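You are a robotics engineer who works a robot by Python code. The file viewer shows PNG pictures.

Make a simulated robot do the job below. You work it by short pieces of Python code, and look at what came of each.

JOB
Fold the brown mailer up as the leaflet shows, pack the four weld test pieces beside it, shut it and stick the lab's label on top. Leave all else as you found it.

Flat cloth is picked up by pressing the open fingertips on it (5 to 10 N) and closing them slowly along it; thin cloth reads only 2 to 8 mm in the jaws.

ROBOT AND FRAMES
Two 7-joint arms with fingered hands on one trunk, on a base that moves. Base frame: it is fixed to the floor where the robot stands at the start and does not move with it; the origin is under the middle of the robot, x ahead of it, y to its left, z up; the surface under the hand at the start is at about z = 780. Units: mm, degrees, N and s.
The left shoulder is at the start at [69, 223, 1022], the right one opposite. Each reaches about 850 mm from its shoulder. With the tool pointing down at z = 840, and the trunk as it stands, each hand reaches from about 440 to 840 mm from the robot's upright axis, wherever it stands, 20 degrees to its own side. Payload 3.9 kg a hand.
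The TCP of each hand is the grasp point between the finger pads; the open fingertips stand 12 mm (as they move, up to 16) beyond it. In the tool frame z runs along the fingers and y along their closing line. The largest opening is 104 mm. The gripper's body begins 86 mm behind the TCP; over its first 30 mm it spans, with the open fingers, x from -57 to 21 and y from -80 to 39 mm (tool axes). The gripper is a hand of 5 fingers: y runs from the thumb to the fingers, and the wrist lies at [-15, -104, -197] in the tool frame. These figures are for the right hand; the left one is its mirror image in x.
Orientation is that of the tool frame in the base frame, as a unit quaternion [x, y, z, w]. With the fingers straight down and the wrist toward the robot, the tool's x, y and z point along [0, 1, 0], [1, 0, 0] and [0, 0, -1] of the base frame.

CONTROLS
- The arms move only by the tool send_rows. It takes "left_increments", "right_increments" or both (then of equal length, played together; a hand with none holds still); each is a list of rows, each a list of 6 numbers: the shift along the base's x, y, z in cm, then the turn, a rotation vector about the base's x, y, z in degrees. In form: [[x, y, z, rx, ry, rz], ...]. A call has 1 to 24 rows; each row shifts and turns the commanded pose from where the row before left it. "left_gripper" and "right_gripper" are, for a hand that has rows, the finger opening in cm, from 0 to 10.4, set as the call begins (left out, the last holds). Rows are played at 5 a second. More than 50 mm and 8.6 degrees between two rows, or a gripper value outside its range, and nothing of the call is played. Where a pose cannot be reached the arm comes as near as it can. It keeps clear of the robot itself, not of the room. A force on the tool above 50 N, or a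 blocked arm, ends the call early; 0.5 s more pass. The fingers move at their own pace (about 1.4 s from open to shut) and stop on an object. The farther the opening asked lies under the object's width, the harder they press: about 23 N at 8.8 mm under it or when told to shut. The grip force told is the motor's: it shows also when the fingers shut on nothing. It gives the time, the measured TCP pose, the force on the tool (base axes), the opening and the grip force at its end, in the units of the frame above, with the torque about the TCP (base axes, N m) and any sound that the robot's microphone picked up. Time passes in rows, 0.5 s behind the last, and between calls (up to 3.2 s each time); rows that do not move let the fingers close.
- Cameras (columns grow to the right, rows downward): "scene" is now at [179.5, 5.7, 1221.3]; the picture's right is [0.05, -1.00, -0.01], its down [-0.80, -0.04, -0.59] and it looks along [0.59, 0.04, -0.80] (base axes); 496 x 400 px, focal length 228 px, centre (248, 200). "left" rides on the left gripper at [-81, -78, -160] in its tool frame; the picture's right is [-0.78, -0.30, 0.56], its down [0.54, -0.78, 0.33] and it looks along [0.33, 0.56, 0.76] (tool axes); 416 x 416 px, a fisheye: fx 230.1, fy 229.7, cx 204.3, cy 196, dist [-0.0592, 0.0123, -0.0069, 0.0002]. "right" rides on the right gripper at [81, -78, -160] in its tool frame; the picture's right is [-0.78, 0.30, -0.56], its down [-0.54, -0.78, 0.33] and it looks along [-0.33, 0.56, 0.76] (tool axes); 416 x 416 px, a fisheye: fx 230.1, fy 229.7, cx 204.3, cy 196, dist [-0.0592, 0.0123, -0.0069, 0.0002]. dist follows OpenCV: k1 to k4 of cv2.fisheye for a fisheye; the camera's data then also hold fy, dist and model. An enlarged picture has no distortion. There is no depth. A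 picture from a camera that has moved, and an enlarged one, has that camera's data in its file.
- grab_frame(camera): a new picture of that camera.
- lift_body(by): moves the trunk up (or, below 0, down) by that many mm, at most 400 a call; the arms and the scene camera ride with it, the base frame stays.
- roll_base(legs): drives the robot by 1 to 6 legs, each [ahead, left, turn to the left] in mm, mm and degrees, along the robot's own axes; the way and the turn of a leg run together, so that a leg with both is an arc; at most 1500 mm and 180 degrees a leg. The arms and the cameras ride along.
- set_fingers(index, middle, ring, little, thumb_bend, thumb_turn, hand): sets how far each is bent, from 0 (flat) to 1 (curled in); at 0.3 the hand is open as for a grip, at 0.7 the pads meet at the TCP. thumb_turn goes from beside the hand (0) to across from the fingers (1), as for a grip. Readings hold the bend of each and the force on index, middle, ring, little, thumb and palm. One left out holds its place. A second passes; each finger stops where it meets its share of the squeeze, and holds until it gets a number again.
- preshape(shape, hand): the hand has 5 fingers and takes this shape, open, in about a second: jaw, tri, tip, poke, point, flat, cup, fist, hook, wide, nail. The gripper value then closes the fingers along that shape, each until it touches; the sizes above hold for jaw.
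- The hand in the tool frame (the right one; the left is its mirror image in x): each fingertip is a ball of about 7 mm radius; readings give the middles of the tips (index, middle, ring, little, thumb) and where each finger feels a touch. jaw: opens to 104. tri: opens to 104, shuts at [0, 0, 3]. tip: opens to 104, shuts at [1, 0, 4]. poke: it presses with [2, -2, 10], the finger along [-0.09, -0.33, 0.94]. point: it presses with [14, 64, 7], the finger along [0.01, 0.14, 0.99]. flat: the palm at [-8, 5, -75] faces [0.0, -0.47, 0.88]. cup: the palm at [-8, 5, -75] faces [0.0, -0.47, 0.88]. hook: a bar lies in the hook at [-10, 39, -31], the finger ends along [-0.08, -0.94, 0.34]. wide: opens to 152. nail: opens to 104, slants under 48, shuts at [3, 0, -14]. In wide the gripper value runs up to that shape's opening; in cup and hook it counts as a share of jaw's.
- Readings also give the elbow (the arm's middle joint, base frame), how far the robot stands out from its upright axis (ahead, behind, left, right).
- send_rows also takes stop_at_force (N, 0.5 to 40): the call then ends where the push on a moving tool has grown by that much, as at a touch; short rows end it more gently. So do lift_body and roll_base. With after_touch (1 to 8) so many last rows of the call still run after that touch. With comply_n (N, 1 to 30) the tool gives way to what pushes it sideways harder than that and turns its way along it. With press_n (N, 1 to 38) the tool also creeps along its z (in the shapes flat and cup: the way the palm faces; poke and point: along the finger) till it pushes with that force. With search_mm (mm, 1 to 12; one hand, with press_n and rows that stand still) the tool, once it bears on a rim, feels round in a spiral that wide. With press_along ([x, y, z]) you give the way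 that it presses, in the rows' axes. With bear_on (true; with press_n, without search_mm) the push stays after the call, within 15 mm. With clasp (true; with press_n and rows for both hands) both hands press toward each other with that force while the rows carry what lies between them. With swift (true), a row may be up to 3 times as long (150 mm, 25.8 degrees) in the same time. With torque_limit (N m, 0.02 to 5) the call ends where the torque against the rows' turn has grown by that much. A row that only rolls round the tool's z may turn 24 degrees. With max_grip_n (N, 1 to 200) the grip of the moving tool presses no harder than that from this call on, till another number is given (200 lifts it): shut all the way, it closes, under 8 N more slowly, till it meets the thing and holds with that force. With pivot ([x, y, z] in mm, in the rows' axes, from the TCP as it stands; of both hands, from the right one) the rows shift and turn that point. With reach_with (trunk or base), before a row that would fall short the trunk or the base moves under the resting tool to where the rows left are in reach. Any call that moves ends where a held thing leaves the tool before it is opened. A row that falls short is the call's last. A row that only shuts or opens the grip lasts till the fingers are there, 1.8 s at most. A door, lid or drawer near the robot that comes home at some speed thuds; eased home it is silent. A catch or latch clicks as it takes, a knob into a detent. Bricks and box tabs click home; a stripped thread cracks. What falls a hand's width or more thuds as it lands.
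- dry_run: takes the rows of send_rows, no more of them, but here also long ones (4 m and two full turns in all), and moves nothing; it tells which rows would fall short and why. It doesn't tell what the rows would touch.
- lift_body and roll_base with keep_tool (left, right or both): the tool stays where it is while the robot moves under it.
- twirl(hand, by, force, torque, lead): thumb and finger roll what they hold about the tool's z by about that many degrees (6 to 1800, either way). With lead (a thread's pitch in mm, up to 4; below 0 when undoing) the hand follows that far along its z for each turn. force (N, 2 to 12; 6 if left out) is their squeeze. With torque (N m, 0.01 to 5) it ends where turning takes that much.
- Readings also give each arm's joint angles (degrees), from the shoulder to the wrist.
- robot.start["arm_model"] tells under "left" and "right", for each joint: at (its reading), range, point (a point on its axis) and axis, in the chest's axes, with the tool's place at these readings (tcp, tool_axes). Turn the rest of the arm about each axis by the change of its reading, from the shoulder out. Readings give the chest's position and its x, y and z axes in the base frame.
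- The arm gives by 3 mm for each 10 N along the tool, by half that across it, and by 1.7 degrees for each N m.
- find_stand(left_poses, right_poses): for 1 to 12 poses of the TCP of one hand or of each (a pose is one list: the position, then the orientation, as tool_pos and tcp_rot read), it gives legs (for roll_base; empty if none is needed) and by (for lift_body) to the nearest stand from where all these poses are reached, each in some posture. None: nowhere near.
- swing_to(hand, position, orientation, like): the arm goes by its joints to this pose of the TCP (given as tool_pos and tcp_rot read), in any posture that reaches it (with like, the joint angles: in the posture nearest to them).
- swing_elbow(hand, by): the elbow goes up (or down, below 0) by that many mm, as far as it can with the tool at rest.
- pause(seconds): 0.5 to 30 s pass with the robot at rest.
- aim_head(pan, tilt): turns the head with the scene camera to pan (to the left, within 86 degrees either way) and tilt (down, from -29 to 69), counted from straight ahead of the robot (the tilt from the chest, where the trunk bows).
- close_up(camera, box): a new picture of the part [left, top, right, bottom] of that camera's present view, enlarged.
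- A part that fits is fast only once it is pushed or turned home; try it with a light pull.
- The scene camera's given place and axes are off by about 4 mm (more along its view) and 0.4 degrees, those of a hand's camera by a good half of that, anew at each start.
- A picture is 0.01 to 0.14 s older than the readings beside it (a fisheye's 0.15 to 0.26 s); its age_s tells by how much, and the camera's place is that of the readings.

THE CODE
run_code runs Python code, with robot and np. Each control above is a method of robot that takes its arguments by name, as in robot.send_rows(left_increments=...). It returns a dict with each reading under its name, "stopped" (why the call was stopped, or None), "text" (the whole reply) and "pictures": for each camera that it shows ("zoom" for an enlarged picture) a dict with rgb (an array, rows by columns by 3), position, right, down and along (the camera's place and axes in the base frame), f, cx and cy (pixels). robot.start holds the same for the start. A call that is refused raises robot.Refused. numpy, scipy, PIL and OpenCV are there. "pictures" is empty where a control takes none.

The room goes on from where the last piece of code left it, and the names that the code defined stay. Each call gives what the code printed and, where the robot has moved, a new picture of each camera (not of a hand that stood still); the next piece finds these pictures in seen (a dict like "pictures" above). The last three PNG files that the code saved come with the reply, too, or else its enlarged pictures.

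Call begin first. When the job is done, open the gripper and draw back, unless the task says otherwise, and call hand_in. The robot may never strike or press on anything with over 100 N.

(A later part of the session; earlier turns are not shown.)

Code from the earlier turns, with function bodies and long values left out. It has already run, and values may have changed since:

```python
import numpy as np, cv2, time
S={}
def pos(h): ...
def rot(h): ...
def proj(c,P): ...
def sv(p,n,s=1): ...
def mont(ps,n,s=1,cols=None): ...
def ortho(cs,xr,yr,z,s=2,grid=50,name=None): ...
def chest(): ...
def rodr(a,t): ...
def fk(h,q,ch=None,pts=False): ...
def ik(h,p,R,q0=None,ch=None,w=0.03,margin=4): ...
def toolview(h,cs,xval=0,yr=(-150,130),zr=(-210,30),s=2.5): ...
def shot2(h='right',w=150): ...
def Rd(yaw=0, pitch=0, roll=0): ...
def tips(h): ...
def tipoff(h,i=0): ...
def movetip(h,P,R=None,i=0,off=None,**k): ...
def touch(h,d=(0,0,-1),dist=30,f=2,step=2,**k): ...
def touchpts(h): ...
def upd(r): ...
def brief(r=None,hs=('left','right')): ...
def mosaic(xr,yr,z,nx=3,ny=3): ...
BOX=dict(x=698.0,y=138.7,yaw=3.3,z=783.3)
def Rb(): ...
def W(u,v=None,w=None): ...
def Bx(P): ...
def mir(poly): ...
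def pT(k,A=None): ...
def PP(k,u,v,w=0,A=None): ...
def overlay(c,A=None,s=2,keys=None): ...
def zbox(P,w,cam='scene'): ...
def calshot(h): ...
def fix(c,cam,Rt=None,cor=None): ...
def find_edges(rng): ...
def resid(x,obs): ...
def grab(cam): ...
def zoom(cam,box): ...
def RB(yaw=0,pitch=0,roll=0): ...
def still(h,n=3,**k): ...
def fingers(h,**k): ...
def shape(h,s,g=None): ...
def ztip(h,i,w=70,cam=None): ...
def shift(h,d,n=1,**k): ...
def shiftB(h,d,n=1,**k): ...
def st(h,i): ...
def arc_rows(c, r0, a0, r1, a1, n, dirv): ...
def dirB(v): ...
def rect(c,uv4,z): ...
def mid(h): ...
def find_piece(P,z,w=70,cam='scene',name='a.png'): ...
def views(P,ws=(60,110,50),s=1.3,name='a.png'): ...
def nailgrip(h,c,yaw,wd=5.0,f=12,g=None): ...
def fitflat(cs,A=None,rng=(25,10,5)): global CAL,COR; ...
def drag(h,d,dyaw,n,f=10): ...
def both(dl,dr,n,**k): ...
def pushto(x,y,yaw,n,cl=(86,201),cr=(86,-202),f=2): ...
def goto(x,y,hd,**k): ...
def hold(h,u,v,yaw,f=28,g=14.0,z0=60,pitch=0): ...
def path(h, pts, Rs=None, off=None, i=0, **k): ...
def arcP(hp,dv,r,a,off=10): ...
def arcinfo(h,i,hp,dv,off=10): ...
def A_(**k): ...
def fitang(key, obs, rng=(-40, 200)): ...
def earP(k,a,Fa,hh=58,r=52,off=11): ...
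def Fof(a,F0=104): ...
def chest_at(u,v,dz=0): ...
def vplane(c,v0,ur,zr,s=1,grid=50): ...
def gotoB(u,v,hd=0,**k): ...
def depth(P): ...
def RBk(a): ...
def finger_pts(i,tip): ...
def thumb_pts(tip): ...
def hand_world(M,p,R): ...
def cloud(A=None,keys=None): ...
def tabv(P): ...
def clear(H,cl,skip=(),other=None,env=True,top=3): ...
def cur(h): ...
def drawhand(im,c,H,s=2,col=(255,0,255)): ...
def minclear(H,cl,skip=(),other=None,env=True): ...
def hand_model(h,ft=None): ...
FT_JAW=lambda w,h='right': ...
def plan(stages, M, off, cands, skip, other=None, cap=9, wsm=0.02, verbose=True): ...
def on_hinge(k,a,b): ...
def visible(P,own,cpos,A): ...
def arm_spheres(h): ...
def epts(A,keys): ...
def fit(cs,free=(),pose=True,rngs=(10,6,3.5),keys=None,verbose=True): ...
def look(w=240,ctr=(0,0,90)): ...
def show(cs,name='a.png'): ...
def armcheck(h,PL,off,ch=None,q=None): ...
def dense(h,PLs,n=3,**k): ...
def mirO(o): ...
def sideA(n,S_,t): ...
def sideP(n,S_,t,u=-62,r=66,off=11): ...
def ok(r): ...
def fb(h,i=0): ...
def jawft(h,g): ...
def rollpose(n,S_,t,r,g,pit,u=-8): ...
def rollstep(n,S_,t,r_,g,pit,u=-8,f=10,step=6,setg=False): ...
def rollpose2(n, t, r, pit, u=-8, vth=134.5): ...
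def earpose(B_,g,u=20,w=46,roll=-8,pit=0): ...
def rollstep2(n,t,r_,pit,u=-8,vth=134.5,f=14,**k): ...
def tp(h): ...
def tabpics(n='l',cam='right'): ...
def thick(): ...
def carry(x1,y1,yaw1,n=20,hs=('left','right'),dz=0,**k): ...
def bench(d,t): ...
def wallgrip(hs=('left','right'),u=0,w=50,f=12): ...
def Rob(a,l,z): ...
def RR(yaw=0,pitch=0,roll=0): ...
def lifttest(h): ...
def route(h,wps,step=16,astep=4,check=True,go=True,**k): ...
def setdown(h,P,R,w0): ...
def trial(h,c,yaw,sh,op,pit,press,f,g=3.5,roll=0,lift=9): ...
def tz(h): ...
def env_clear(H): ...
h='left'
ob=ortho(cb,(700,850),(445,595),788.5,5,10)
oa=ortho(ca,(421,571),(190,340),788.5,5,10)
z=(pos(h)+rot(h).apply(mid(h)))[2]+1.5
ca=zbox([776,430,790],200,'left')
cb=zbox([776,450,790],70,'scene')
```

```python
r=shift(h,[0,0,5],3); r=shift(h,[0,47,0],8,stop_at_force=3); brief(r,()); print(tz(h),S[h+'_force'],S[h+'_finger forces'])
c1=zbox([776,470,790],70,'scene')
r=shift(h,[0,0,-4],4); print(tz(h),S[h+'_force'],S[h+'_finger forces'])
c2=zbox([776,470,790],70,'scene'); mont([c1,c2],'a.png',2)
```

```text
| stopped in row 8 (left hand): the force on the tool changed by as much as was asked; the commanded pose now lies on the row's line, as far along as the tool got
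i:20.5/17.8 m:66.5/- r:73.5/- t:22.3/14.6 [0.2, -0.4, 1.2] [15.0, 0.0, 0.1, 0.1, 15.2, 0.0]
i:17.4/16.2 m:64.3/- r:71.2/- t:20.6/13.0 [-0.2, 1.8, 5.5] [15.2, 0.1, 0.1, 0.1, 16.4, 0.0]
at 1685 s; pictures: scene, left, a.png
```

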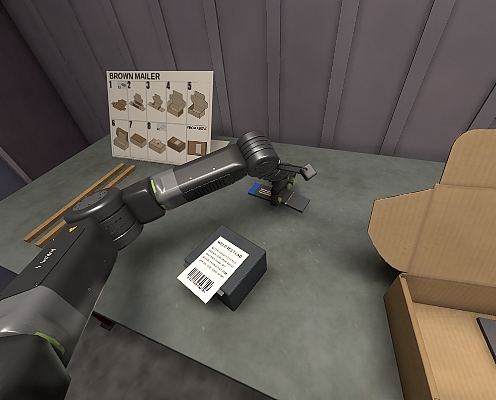

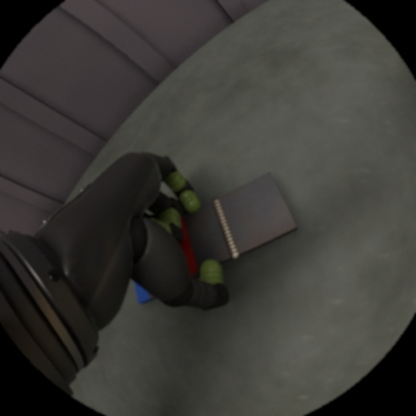

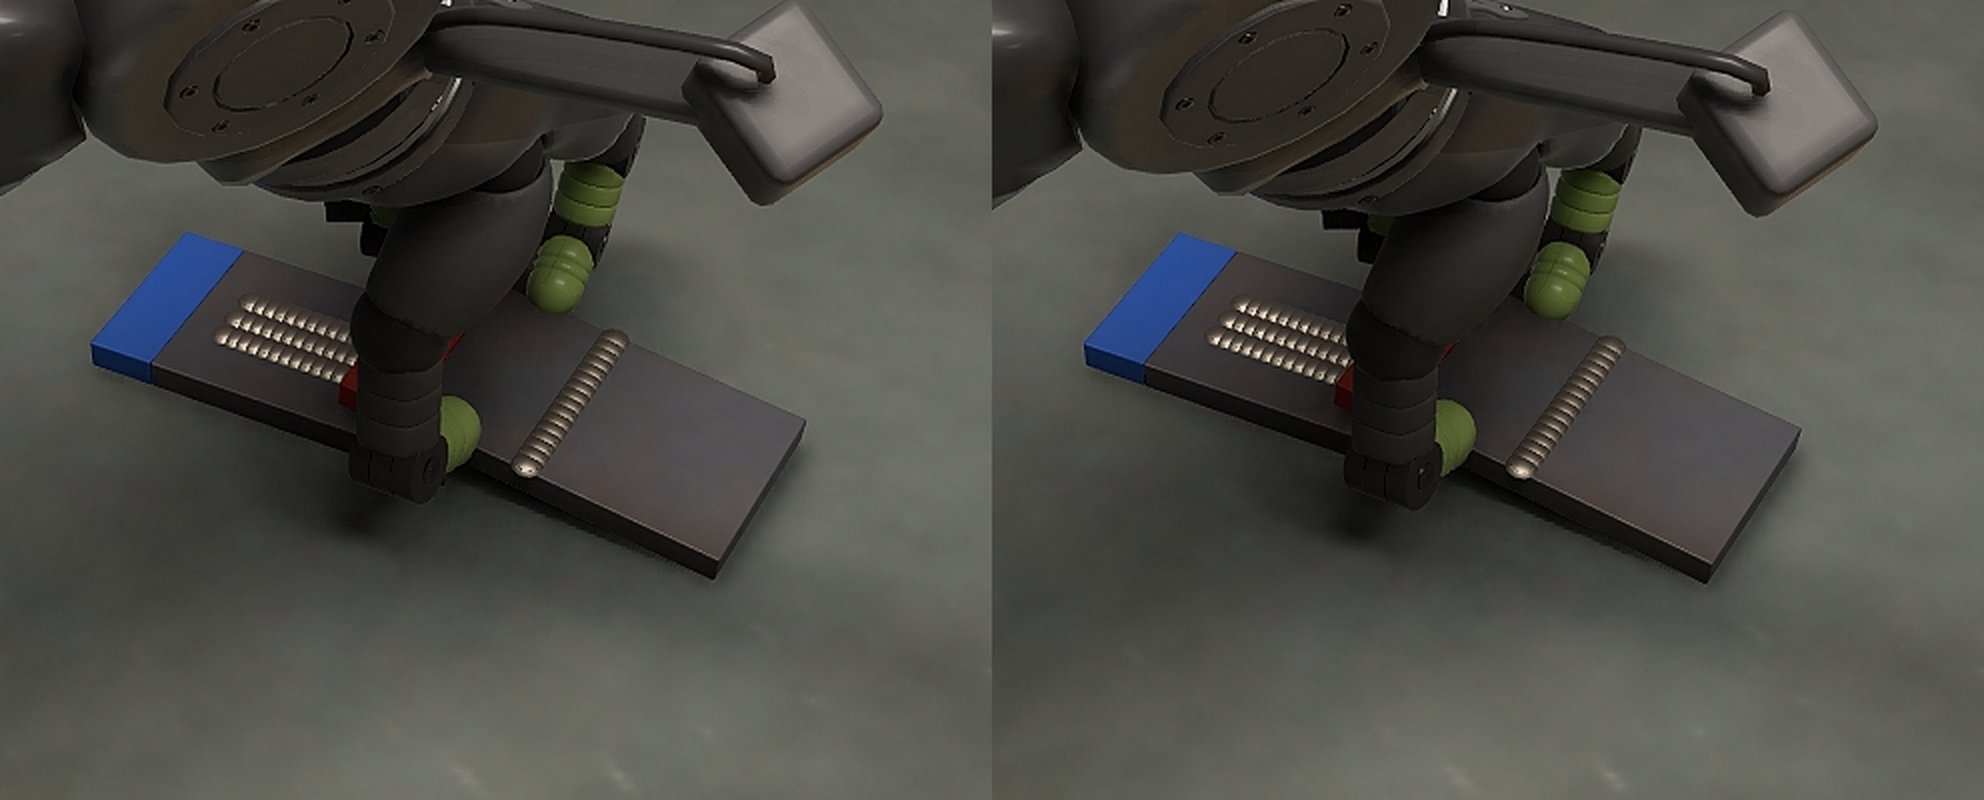

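```python
r=still(h,4,left_gripper=6.2,max_grip_n=200); brief(r,()); print(S[h+'_finger forces'])
r=shift(h,[0,0,24],6); r=shift(h,[0,0,50],3); brief(r,(h,))
shape(h,'tri',6.2); print(np.round(S[h+'_fingertips'],1))
r=still(h,5,left_gripper=4.8); print(np.round(S[h+'_fingertips'],1))
r=still(h,5,left_gripper=6.2)
ca=zbox([776,450,792],170,'left'); cb=zbox([776,460,792],70,'scene')
oa=ortho(ca,(700,850),(380,530),794,5,10); ob=ortho(cb,(700,850),(380,530),794,5,10); mont([oa,ob],'a.png'); mont([ca,cb],'b.png',2)
```

```text
[0.1, 0.0, 0.1, 0.1, 0.1, 0.0]
left pos [778.3 467.8 855.9] tip [815.8 466.6 859.5] F [-0.3, 0.2, 0.7] gap 61.9 ff [0.1, 0.1, 0.0, 0.0, 0.1, 0.0] J [91, 34, -66, 88, 56, -78, 40] touch None
[[ -8.9  38.5   3.8]
 [  8.6  37.8   3.6]
 [ 24.8  -6.7 -55.4]
 [ 35.8  -7.4 -61.5]
 [  0.3 -38.2   3.4]]
[[ -9.2  31.7   4.3]
 [  9.1  31.    4.1]
 [ 24.8  -6.7 -55.4]
 [ 36.4  -7.4 -61.6]
 [ -0.1 -32.1   2.6]]
at 1698 s; pictures: scene, left, a.png, b.png
```

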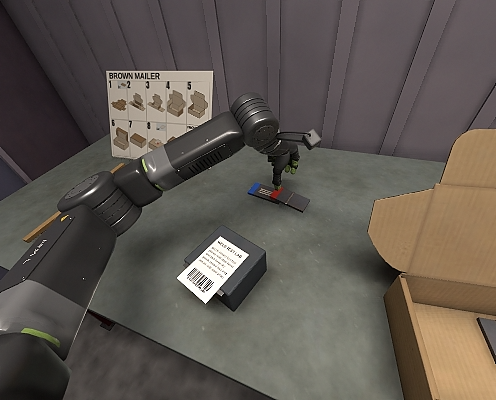

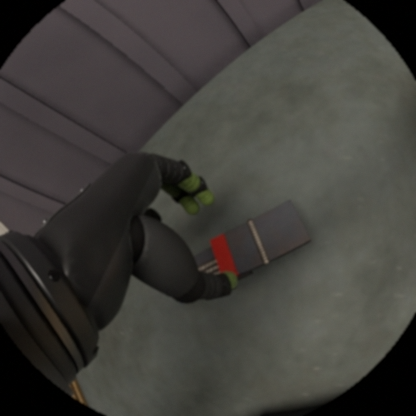

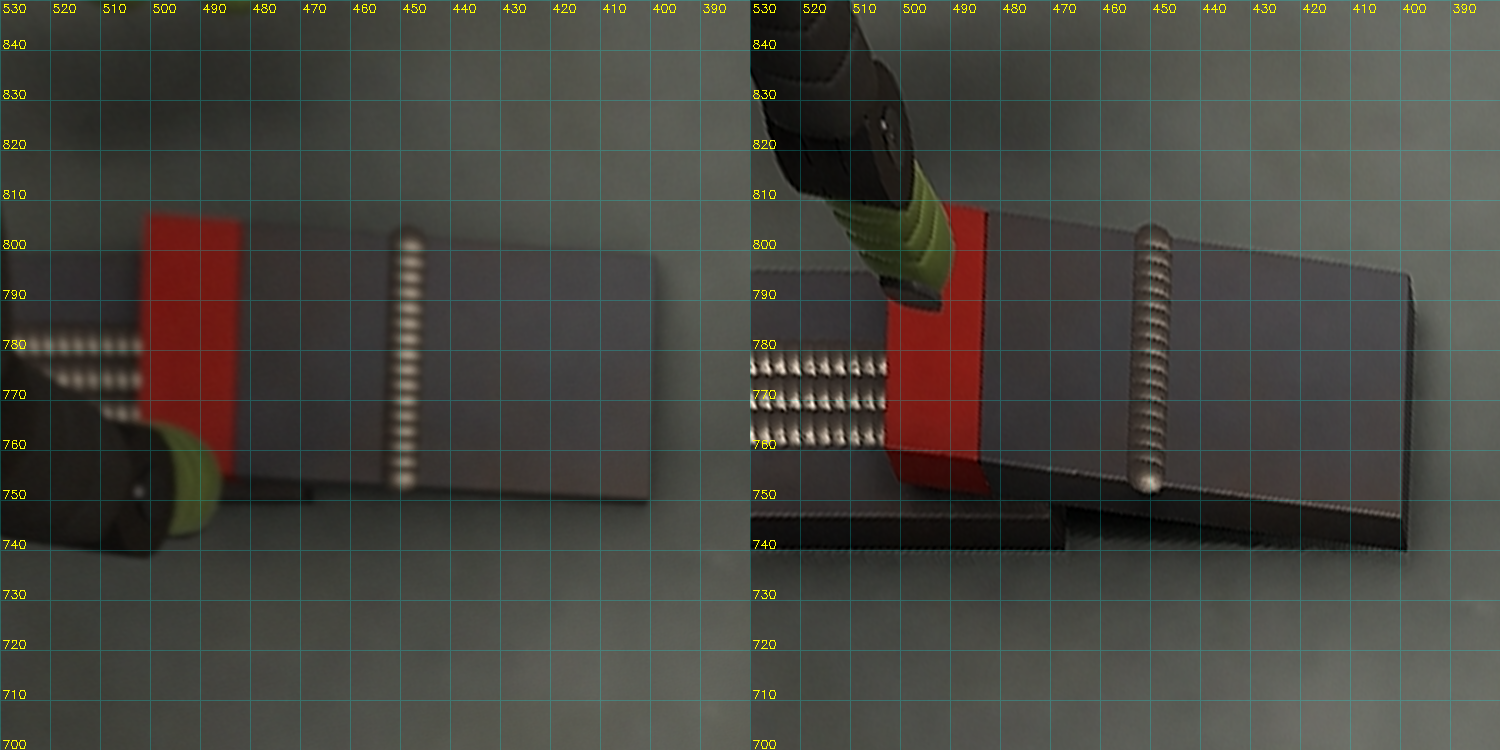

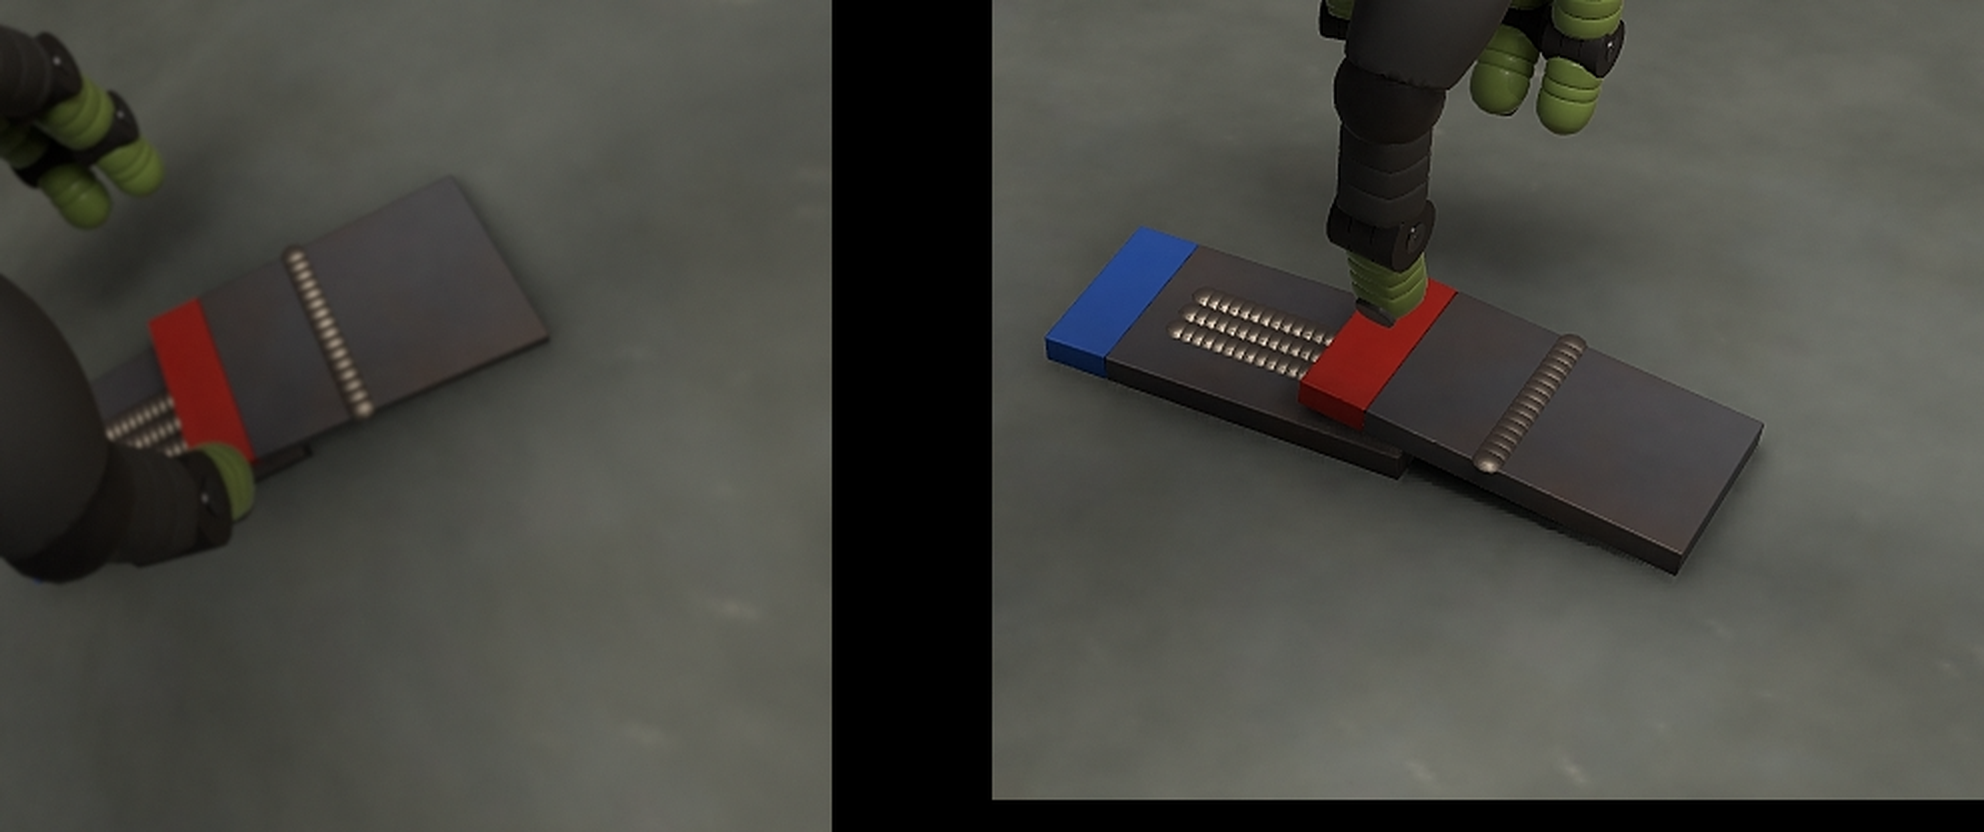

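```python
def padgrip(h,c,yaw,roll,zc=9.0,f=20,g=3.6):
    R=Rd(yaw,1.5,roll); off=np.array([0,0,3.4])
    ok(movetip(h,[c[0],c[1],825],R,off=off,v=False,step=15))
    ok(movetip(h,[c[0],c[1],780.5+zc+4],R,off=off,v=False,step=8,stop_at_force=3))
    r=movetip(h,[c[0],c[1],780.5+zc],R,off=off,v=False,step=1.5,stop_at_force=2.5); brief(r,()); print('down',tz(h),S[h+'_force'])
    r=still(h,8,**{h+'_gripper':g},max_grip_n=f); brief(r,()); print('shut',tz(h),S[h+'_force'],S[h+'_finger forces'],S[h+'_finger_gap'])
padgrip(h,(777.5,449.7),-1.3,6.6)
cb=zbox([776,455,792],50,'scene'); ca=zbox([776,450,792],150,'left')
lifttest(h); print(tz(h))
cb2=zbox([776,455,792],50,'scene'); ca2=zbox([776,450,792],150,'left')
mont([ca,cb,ca2,cb2],'a.png',2,2)
```

```text
down i:8.0/- m:9.6/- r:69.4/- t:7.1/- [-0.5, -0.8, 0.2]
shut i:9.7/9.8 m:11.6/11.5 r:80.2/- t:9.6/9.8 [1.1, 0.2, -0.2] [9.9, 9.1, 0.1, 0.0, 18.6, 0.0] 43.3
lift [0.13, -0.02, -3.15] [8.2, 7.6, 0.0, 0.0, 15.8, 0.0] 42.7 [0.01, 0.0, -0.02]
shake [0.05, -0.12, -3.07] [8.7, 7.6, 0.0, 0.1, 16.4, 0.0] 42.7 [-0.02, -0.03, 0.01]
i:17.7/17.2 m:19.9/19.3 r:88.2/- t:17.5/17.7
at 1710 s; pictures: scene, left, a.png
```

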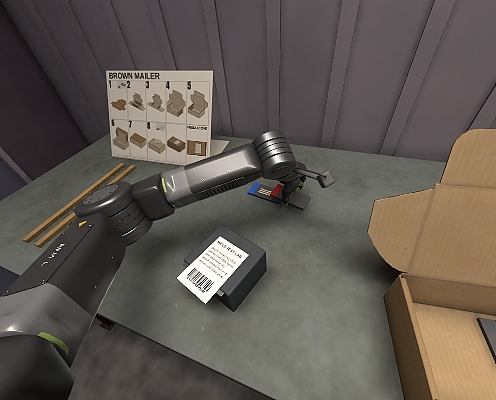

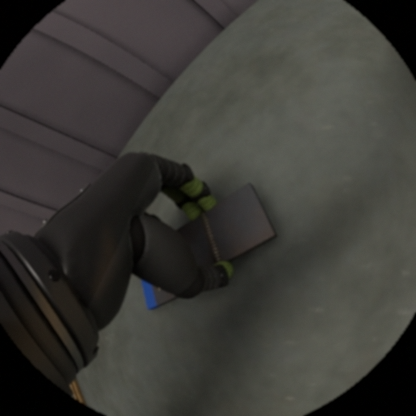

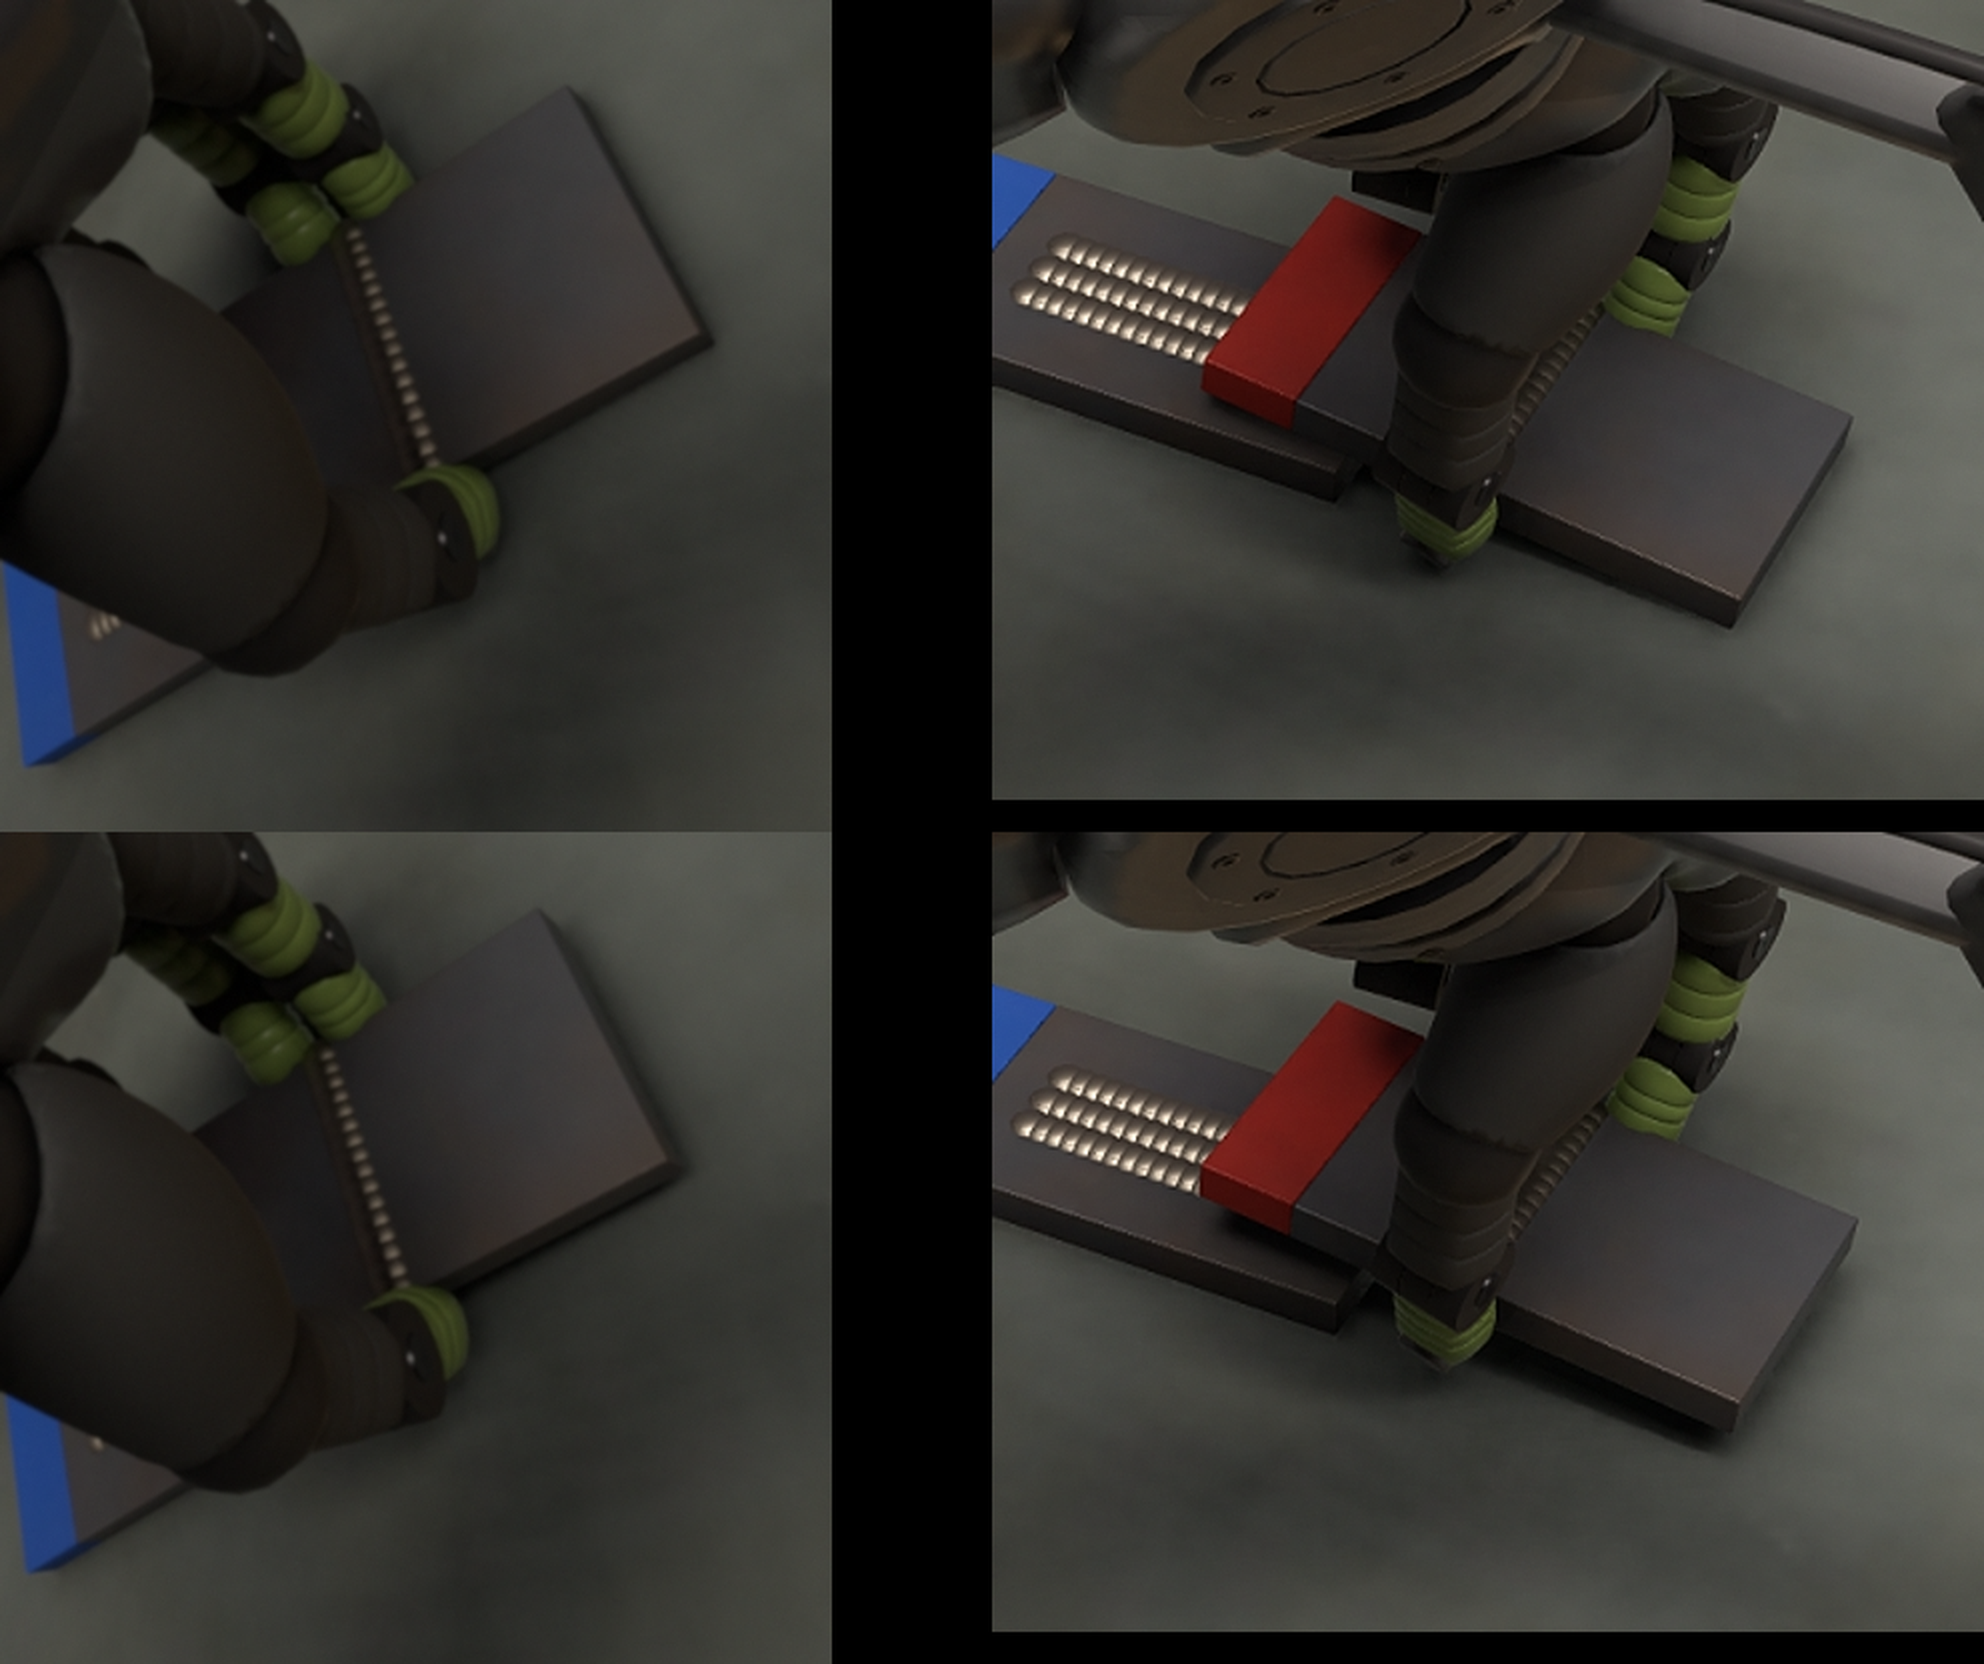

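```python
Rin=Rd(BOX['yaw']-90,1.5,0)
route(h,[([760,430,803],Rd(-3,1.5,0)),([690,385,800],Rd(-14,1.5,0)),([590,330,800],Rd(-30,1.5,0)),(np.r_[W(-10,215,0)[:2],800],Rd(-55,1.5,0))],step=12,astep=3)
print(tz(h))
route(h,[(W(-5,215,125),Rin),(W(5,38,125),Rin),(W(14,38,30),Rin),(W(16,38,8),Rin)],go=False)
upd(robot.aim_head(pan=-10,tilt=52))
ca=zbox(tips(h)[0],170,'left'); sv(ca,'a.png',2)
```

```text
[760 430 803] [('t3-table', 11.0), ('t3-table', 12.4), ('t3-table', 13.9)] [ 85.  34. -69.  95.  50. -74.  45.] 0.0
[690 385 800] [('t3-table', 10.9), ('t3-table', 12.0), ('t3-table', 12.9)] [ 83.  37. -70. 110.  51. -75.  45.] 0.0
[590 330 800] [('t3-table', 10.9), ('t3-table', 10.9), ('t3-table', 10.9)] [ 81.  39. -71. 128.  53. -76.  45.] 0.0
[501. 248. 800.] [('t3-table', 10.9), ('t3-table', 10.9), ('t3-table', 10.9)] [ 82.  30. -75. 135.  58. -74.  36.] 0.0
[8.2, 8.1, 0.0, 0.1, 16.2, 0.0] 42.6 [-0.2, 0.6, -3.8]
i:21.2/20.7 m:21.4/20.7 r:88.3/- t:20.4/20.9
[506. 249. 908.] [('t3-table', 47.7), ('t3-table', 83.0), ('t3-table', 119.4)] [ 92.  27. -61. 126.  87. -78.  16.] 0.0
[572.  85. 908.] [('t3-table', 119.4), ('t3-table', 119.4), ('t3-table', 119.4)] [ 97.  -2. -69.  96.  77. -74.  15.] 0.0
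[581.  88. 813.] [('l1-L', 11.8), ('l1-B', 12.1), ('l1-L', 24.6)] [ 88.   1. -77.  97.  69. -66.  13.] 0.0
[583.  88. 791.] [('t3-base', -0.3), ('i3-base', 1.4), ('t3-base', 7.2)] [ 86.   1. -79.  97.  67. -64.  12.] 0.0
at 1719 s; pictures: scene, left, a.png
```

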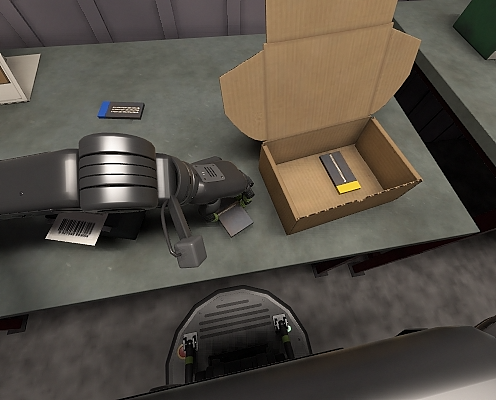

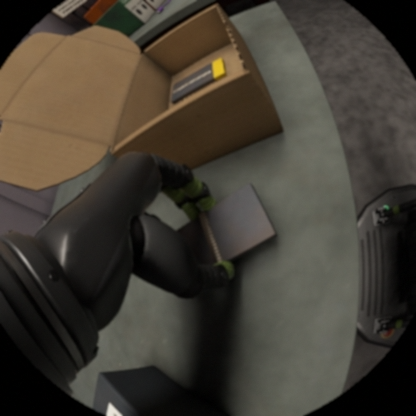

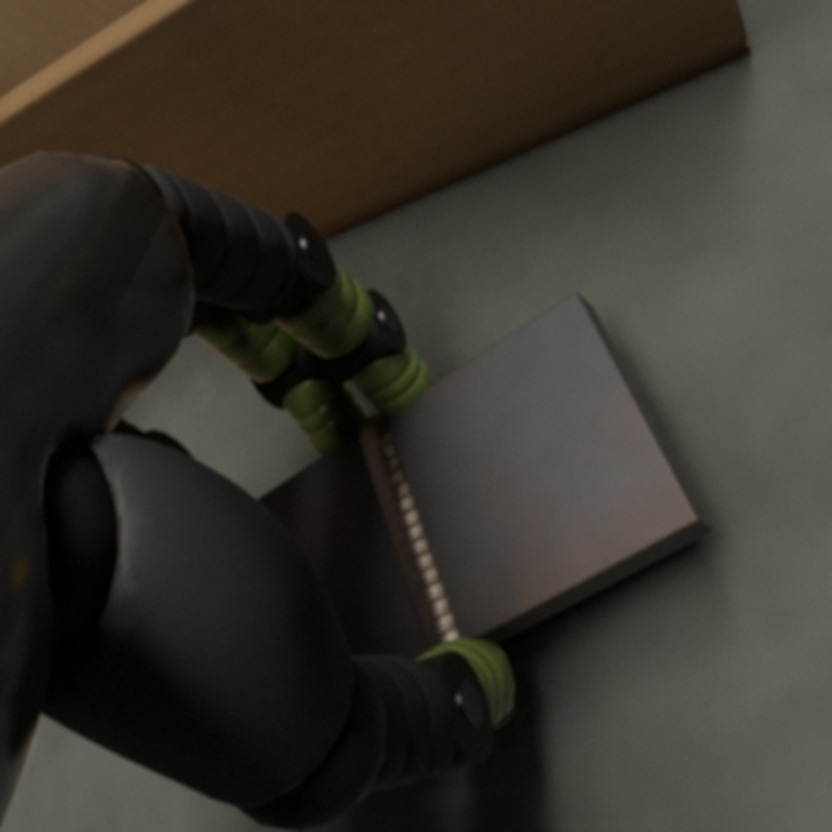

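```python
route(h,[(W(-8,215,115),Rin),(W(2,38,115),Rin),(W(6,38,45),Rin)],step=14,check=False)
print(tz(h))
c=grab('scene'); ca=grab('left'); show([c,ca])
```

```text
[8.4, 7.9, 0.1, 0.0, 16.4, 0.0] 43.0 [0.1, -0.7, -3.7]
i:48.5/47.9 m:49.4/48.0 r:115.7/- t:47.4/47.0
Traceback (most recent call last):
  File "code203", line 4, in <module>
    c=grab('scene'); ca=grab('left'); show([c,ca])
                                      ~~~~^^^^^^^^
  File "code83", line 68, in show
    mont([a],name) if not b else sv({'rgb':np.hstack([np.pad(a,((0,998-a.shape[0]),(0,0),(0,0))),np.vstack([x[:499,:499] for x in b])])},name)
                                           ~~~~~~~~~^^^^^^^^^^^^^^^^^^^^^^^^^^^^^^^^^^^^^^^^^^^^^^^^^^^^^^^^^^^^^^^^^^^^^^^^^^^^^^^^^^^
ValueError: all the input array dimensions except for the concatenation axis must match exactly, but along dimension 0, the array at index 0 has size 998 and the array at index 1 has size 499
at 1726 s; pictures: scene, left
```

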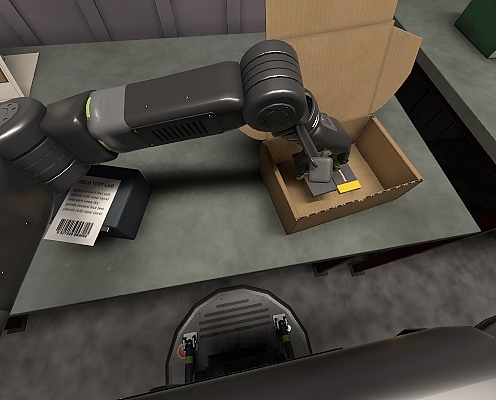

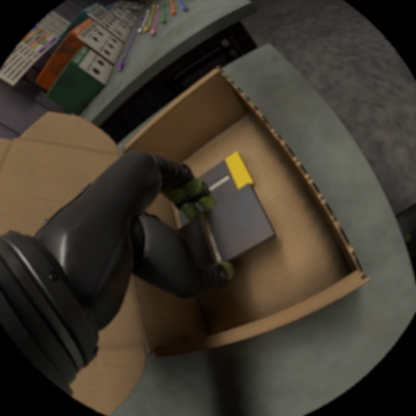

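```python
r=ok(movetip(h,W(9,39,18),Rin,off=mid(h),step=8,v=False,stop_at_force=3))
r=touch(h,dist=16,f=2.5,step=1); brief(r,()); print(Bx(tips(h)[[0,1,4]]).round(1),S[h+'_force'])
r=still(h,5,left_gripper=5.8,max_grip_n=200); brief(r,()); print(S[h+'_finger forces'],S[h+'_finger_gap'],S[h+'_force'])
r=shift(h,[0,0,24],6); r=movetip(h,W(0,39,135),Rin,off=mid(h),step=20,v=False); brief(r,())
ca=zbox(W(10,0,0),260,'left'); sv(ca,'a.png',2)
```

```text
| stopped in row 11 (left hand): the force on the tool changed by as much as was asked; the commanded pose now lies on the row's line, as far along as the tool got
[[ 3.8  7.5  8.7]
 [19.4  7.1  9.3]
 [12.  66.6  8.1]] [-0.1, -0.3, -2.8]
[0.0, 0.0, 0.0, 0.0, 0.5, 0.0] 58.8 [0.2, 0.7, 1.1]
at 1736 s; pictures: scene, left, a.png
```

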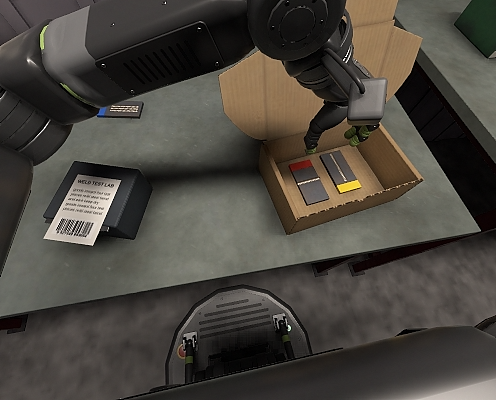

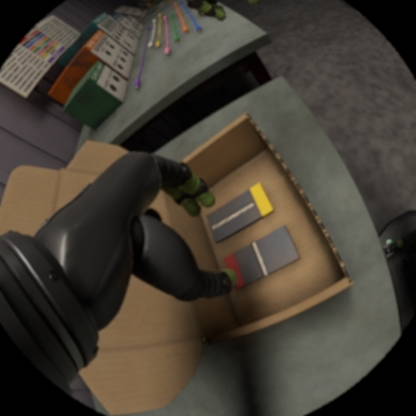

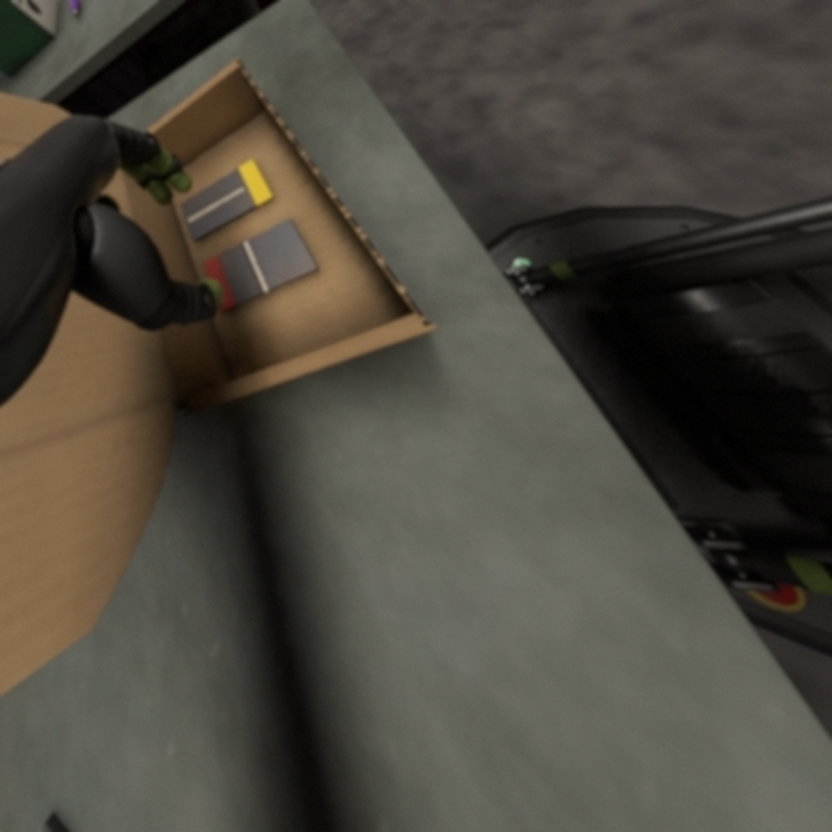

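```python
route(h,[(W(-20,230,150),Rd(-55)),([600,400,940],Rd(-20)),([740,500,900],Rd(0))],step=25)
shape(h,'nail',5.7)
upd(robot.aim_head(pan=-20,tilt=35))
c=grab('scene'); print(proj(c,[1083.5,-59.2,788])); sv(c,'a.png',2)
```

```text
[487. 259. 933.] [('t3-table', 134.6), ('t3-table', 139.8), ('t3-disp', 140.8)] [102.  29. -63. 133.  85. -81.  40.] 0.0
[600 400 940] [('t3-disp', 75.5), ('t3-disp', 80.7), ('t3-disp', 105.2)] [102.  46. -63. 123.  77. -86.  45.] 0.0
[740 500 900] [('t3-disp', 75.5), ('t3-disp', 95.1), ('t3-table', 111.9)] [ 98.  43. -70.  95.  65. -80.  40.] 0.0
[0.0, 0.0, 0.0, 0.0, 0.0, 0.0] 58.5 [0.4, -0.8, 0.9]
[[277.80967681 131.14930798]]
at 1747 s; pictures: scene, left, a.png
```

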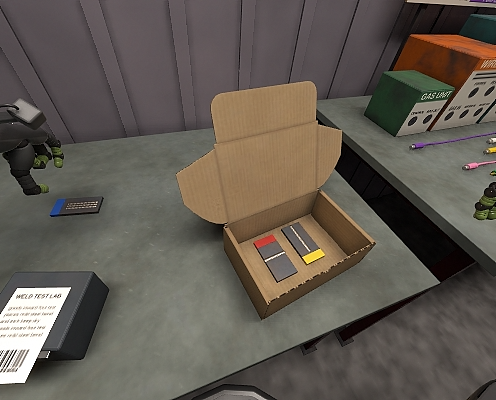

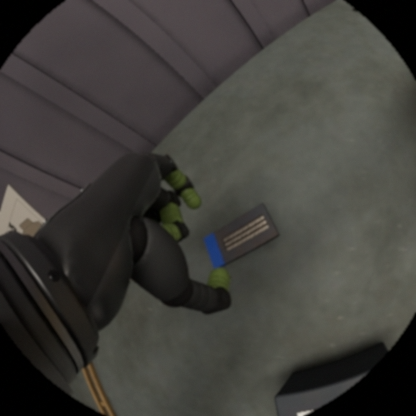

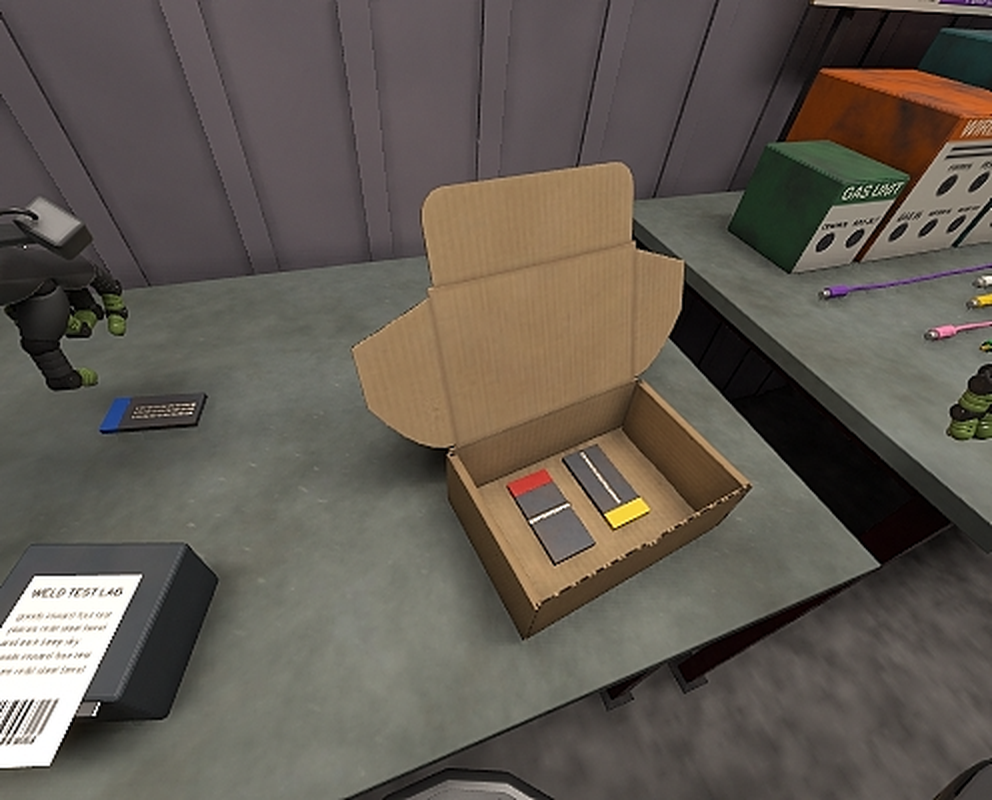

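```python
r=shift(h,[0,0,40],2)
p=bench(-300,480); goto(p[0],p[1],9.9)
upd(robot.aim_head(pan=5,tilt=42))
r=ok(movetip(h,[776,520.5,865],Rd(0),off=mid(h),step=25,v=False))
ca=zbox([776,520,788.5],170,'left'); oa=ortho(ca,(700,850),(445,595),788.5,5,10,'a.png')
b=bench(100,520); print(b)
route(h,[([776,520,797],Rd(0)),([740,400,797],Rd(0)),([640,320,797],Rd(5)),([b[0],b[1],797],Rd(9.9))],go=False)
```

```text
base [103.0, 170.4, 9.9]
[485.10780047 275.44975963]
[776 520 797] [('i3-table', 9.0), ('i3-table', 32.0), ('i3-table', 54.3)] [ 89.  32. -69.  62.  62. -61.  19.] 0.0
[740 400 797] [('i3-table', 9.0), ('i3-table', 9.0), ('i3-table', 9.0)] [ 87.  29. -72.  80.  52. -69.  41.] 0.0
[640 320 797] [('cam-Wl', 6.4), ('i3-table', 9.0), ('i3-table', 9.0)] [ 84.  29. -73. 106.  42. -87.  66.] 0.0
[485. 275. 797.] [('i3-table', 9.0), ('i3-table', 9.0), ('i3-table', 9.0)] [  81.   25.  -78.  135.   40. -111.   94.] 0.0
at 1752 s; pictures: scene, right, left, a.png
```

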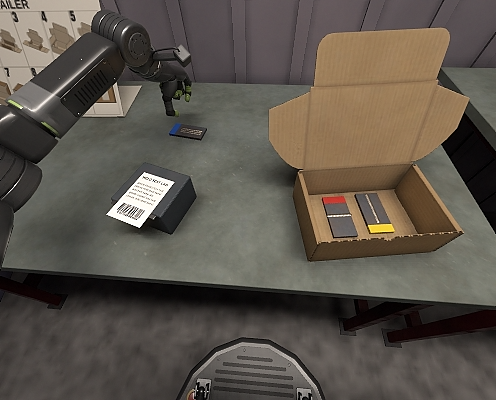

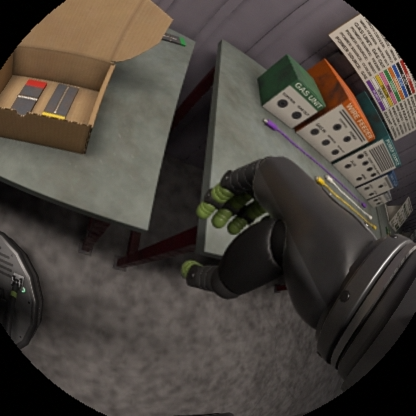

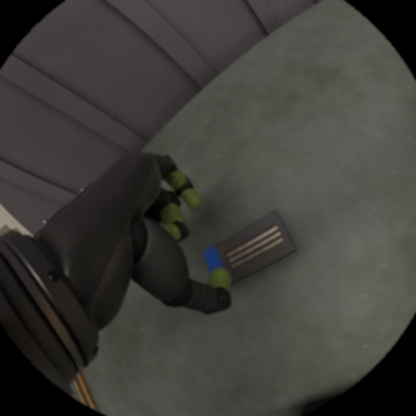

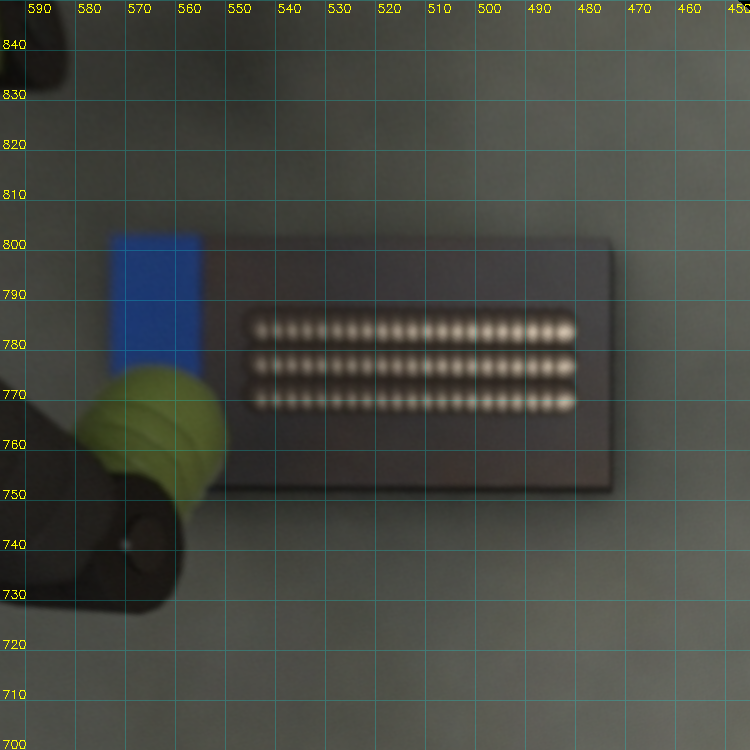

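```python
nailgrip(h,(777.7,523),-0.3,f=20,g=3.0); lifttest(h); print(tz(h))
z=(pos(h)+rot(h).apply(mid(h)))[2]+1
wp=[([745,425,z],Rd(-10)),([625,338,z],Rd(-28)),([515,292,z],Rd(-22)),([485,277,z],Rd(3))]
route(h,wp,go=False)
```

```text
left pos [779.6 524.2 775.3] tip [808.4 522.8 787.7] F [-2.1, 0.8, 5.6] gap 50.4 ff [18.0, 0.0, 0.0, 0.1, 19.1, 0.0] J [88, 32, -70, 61, 63, -59, 18] touch [array([804.1, 523.1, 786.4]), None, None, None, array([754.5, 524.3, 786.1])]
[[808.4 522.8 787.7]
 [750.2 524.2 788.5]]
lift [0.08, -0.18, -0.33] [15.2, 0.1, 0.0, 0.1, 14.2, 0.0] 50.8 [0.03, 0.0, 0.01]
shake [0.04, 1.03, -0.03] [14.9, 0.0, 0.0, 0.0, 16.1, 0.0] 51.0 [0.0, 0.05, -0.05]
i:13.7/10.1 m:59.8/- r:67.5/- t:14.9/6.2
[745. 425. 796.] [('i3-table', 7.1), ('i3-table', 7.4), ('i3-table', 7.8)] [ 87.  32. -71.  77.  60. -63.  24.] 0.0
[625. 338. 796.] [('i3-table', 7.8), ('i3-table', 7.8), ('i3-table', 7.8)] [ 83.  39. -72. 106.  61. -66.  28.] 0.0
[515. 292. 796.] [('i3-table', 7.8), ('i3-table', 7.8), ('i3-table', 7.8)] [ 79.  39. -73. 131.  47. -81.  54.] 0.0
[485. 277. 796.] [('i3-table', 7.8), ('i3-table', 7.8), ('i3-table', 7.8)] [  77.   28.  -75.  136.   37. -108.   84.] 0.0
at 1769 s; pictures: scene, left
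```

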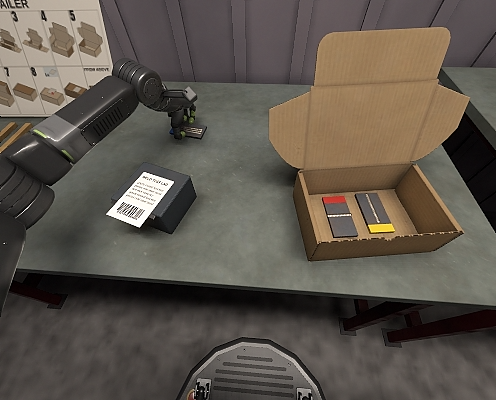

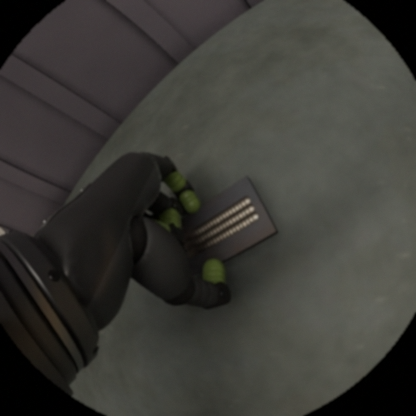

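```python
ca=zbox([777,523,790],140,'left'); cb=zbox([777,523,790],45,'scene')
r=shift(h,[0,0,3],3); upd(robot.pause(seconds=1)); print(tz(h),S[h+'_mean force'],S[h+'_finger forces'],S[h+'_finger_gap'])
ca2=zbox([777,523,790],140,'left'); cb2=zbox([777,523,790],45,'scene'); mont([ca,cb,ca2,cb2],'a.png',2,2)
```

```text
i:14.2/11.7 m:60.2/- r:67.9/- t:13.5/6.8 [0.25, 0.12, -3.0] [13.9, 0.1, 0.0, 0.1, 14.5, 0.0] 50.9
at 1771 s; pictures: scene, a.png
```

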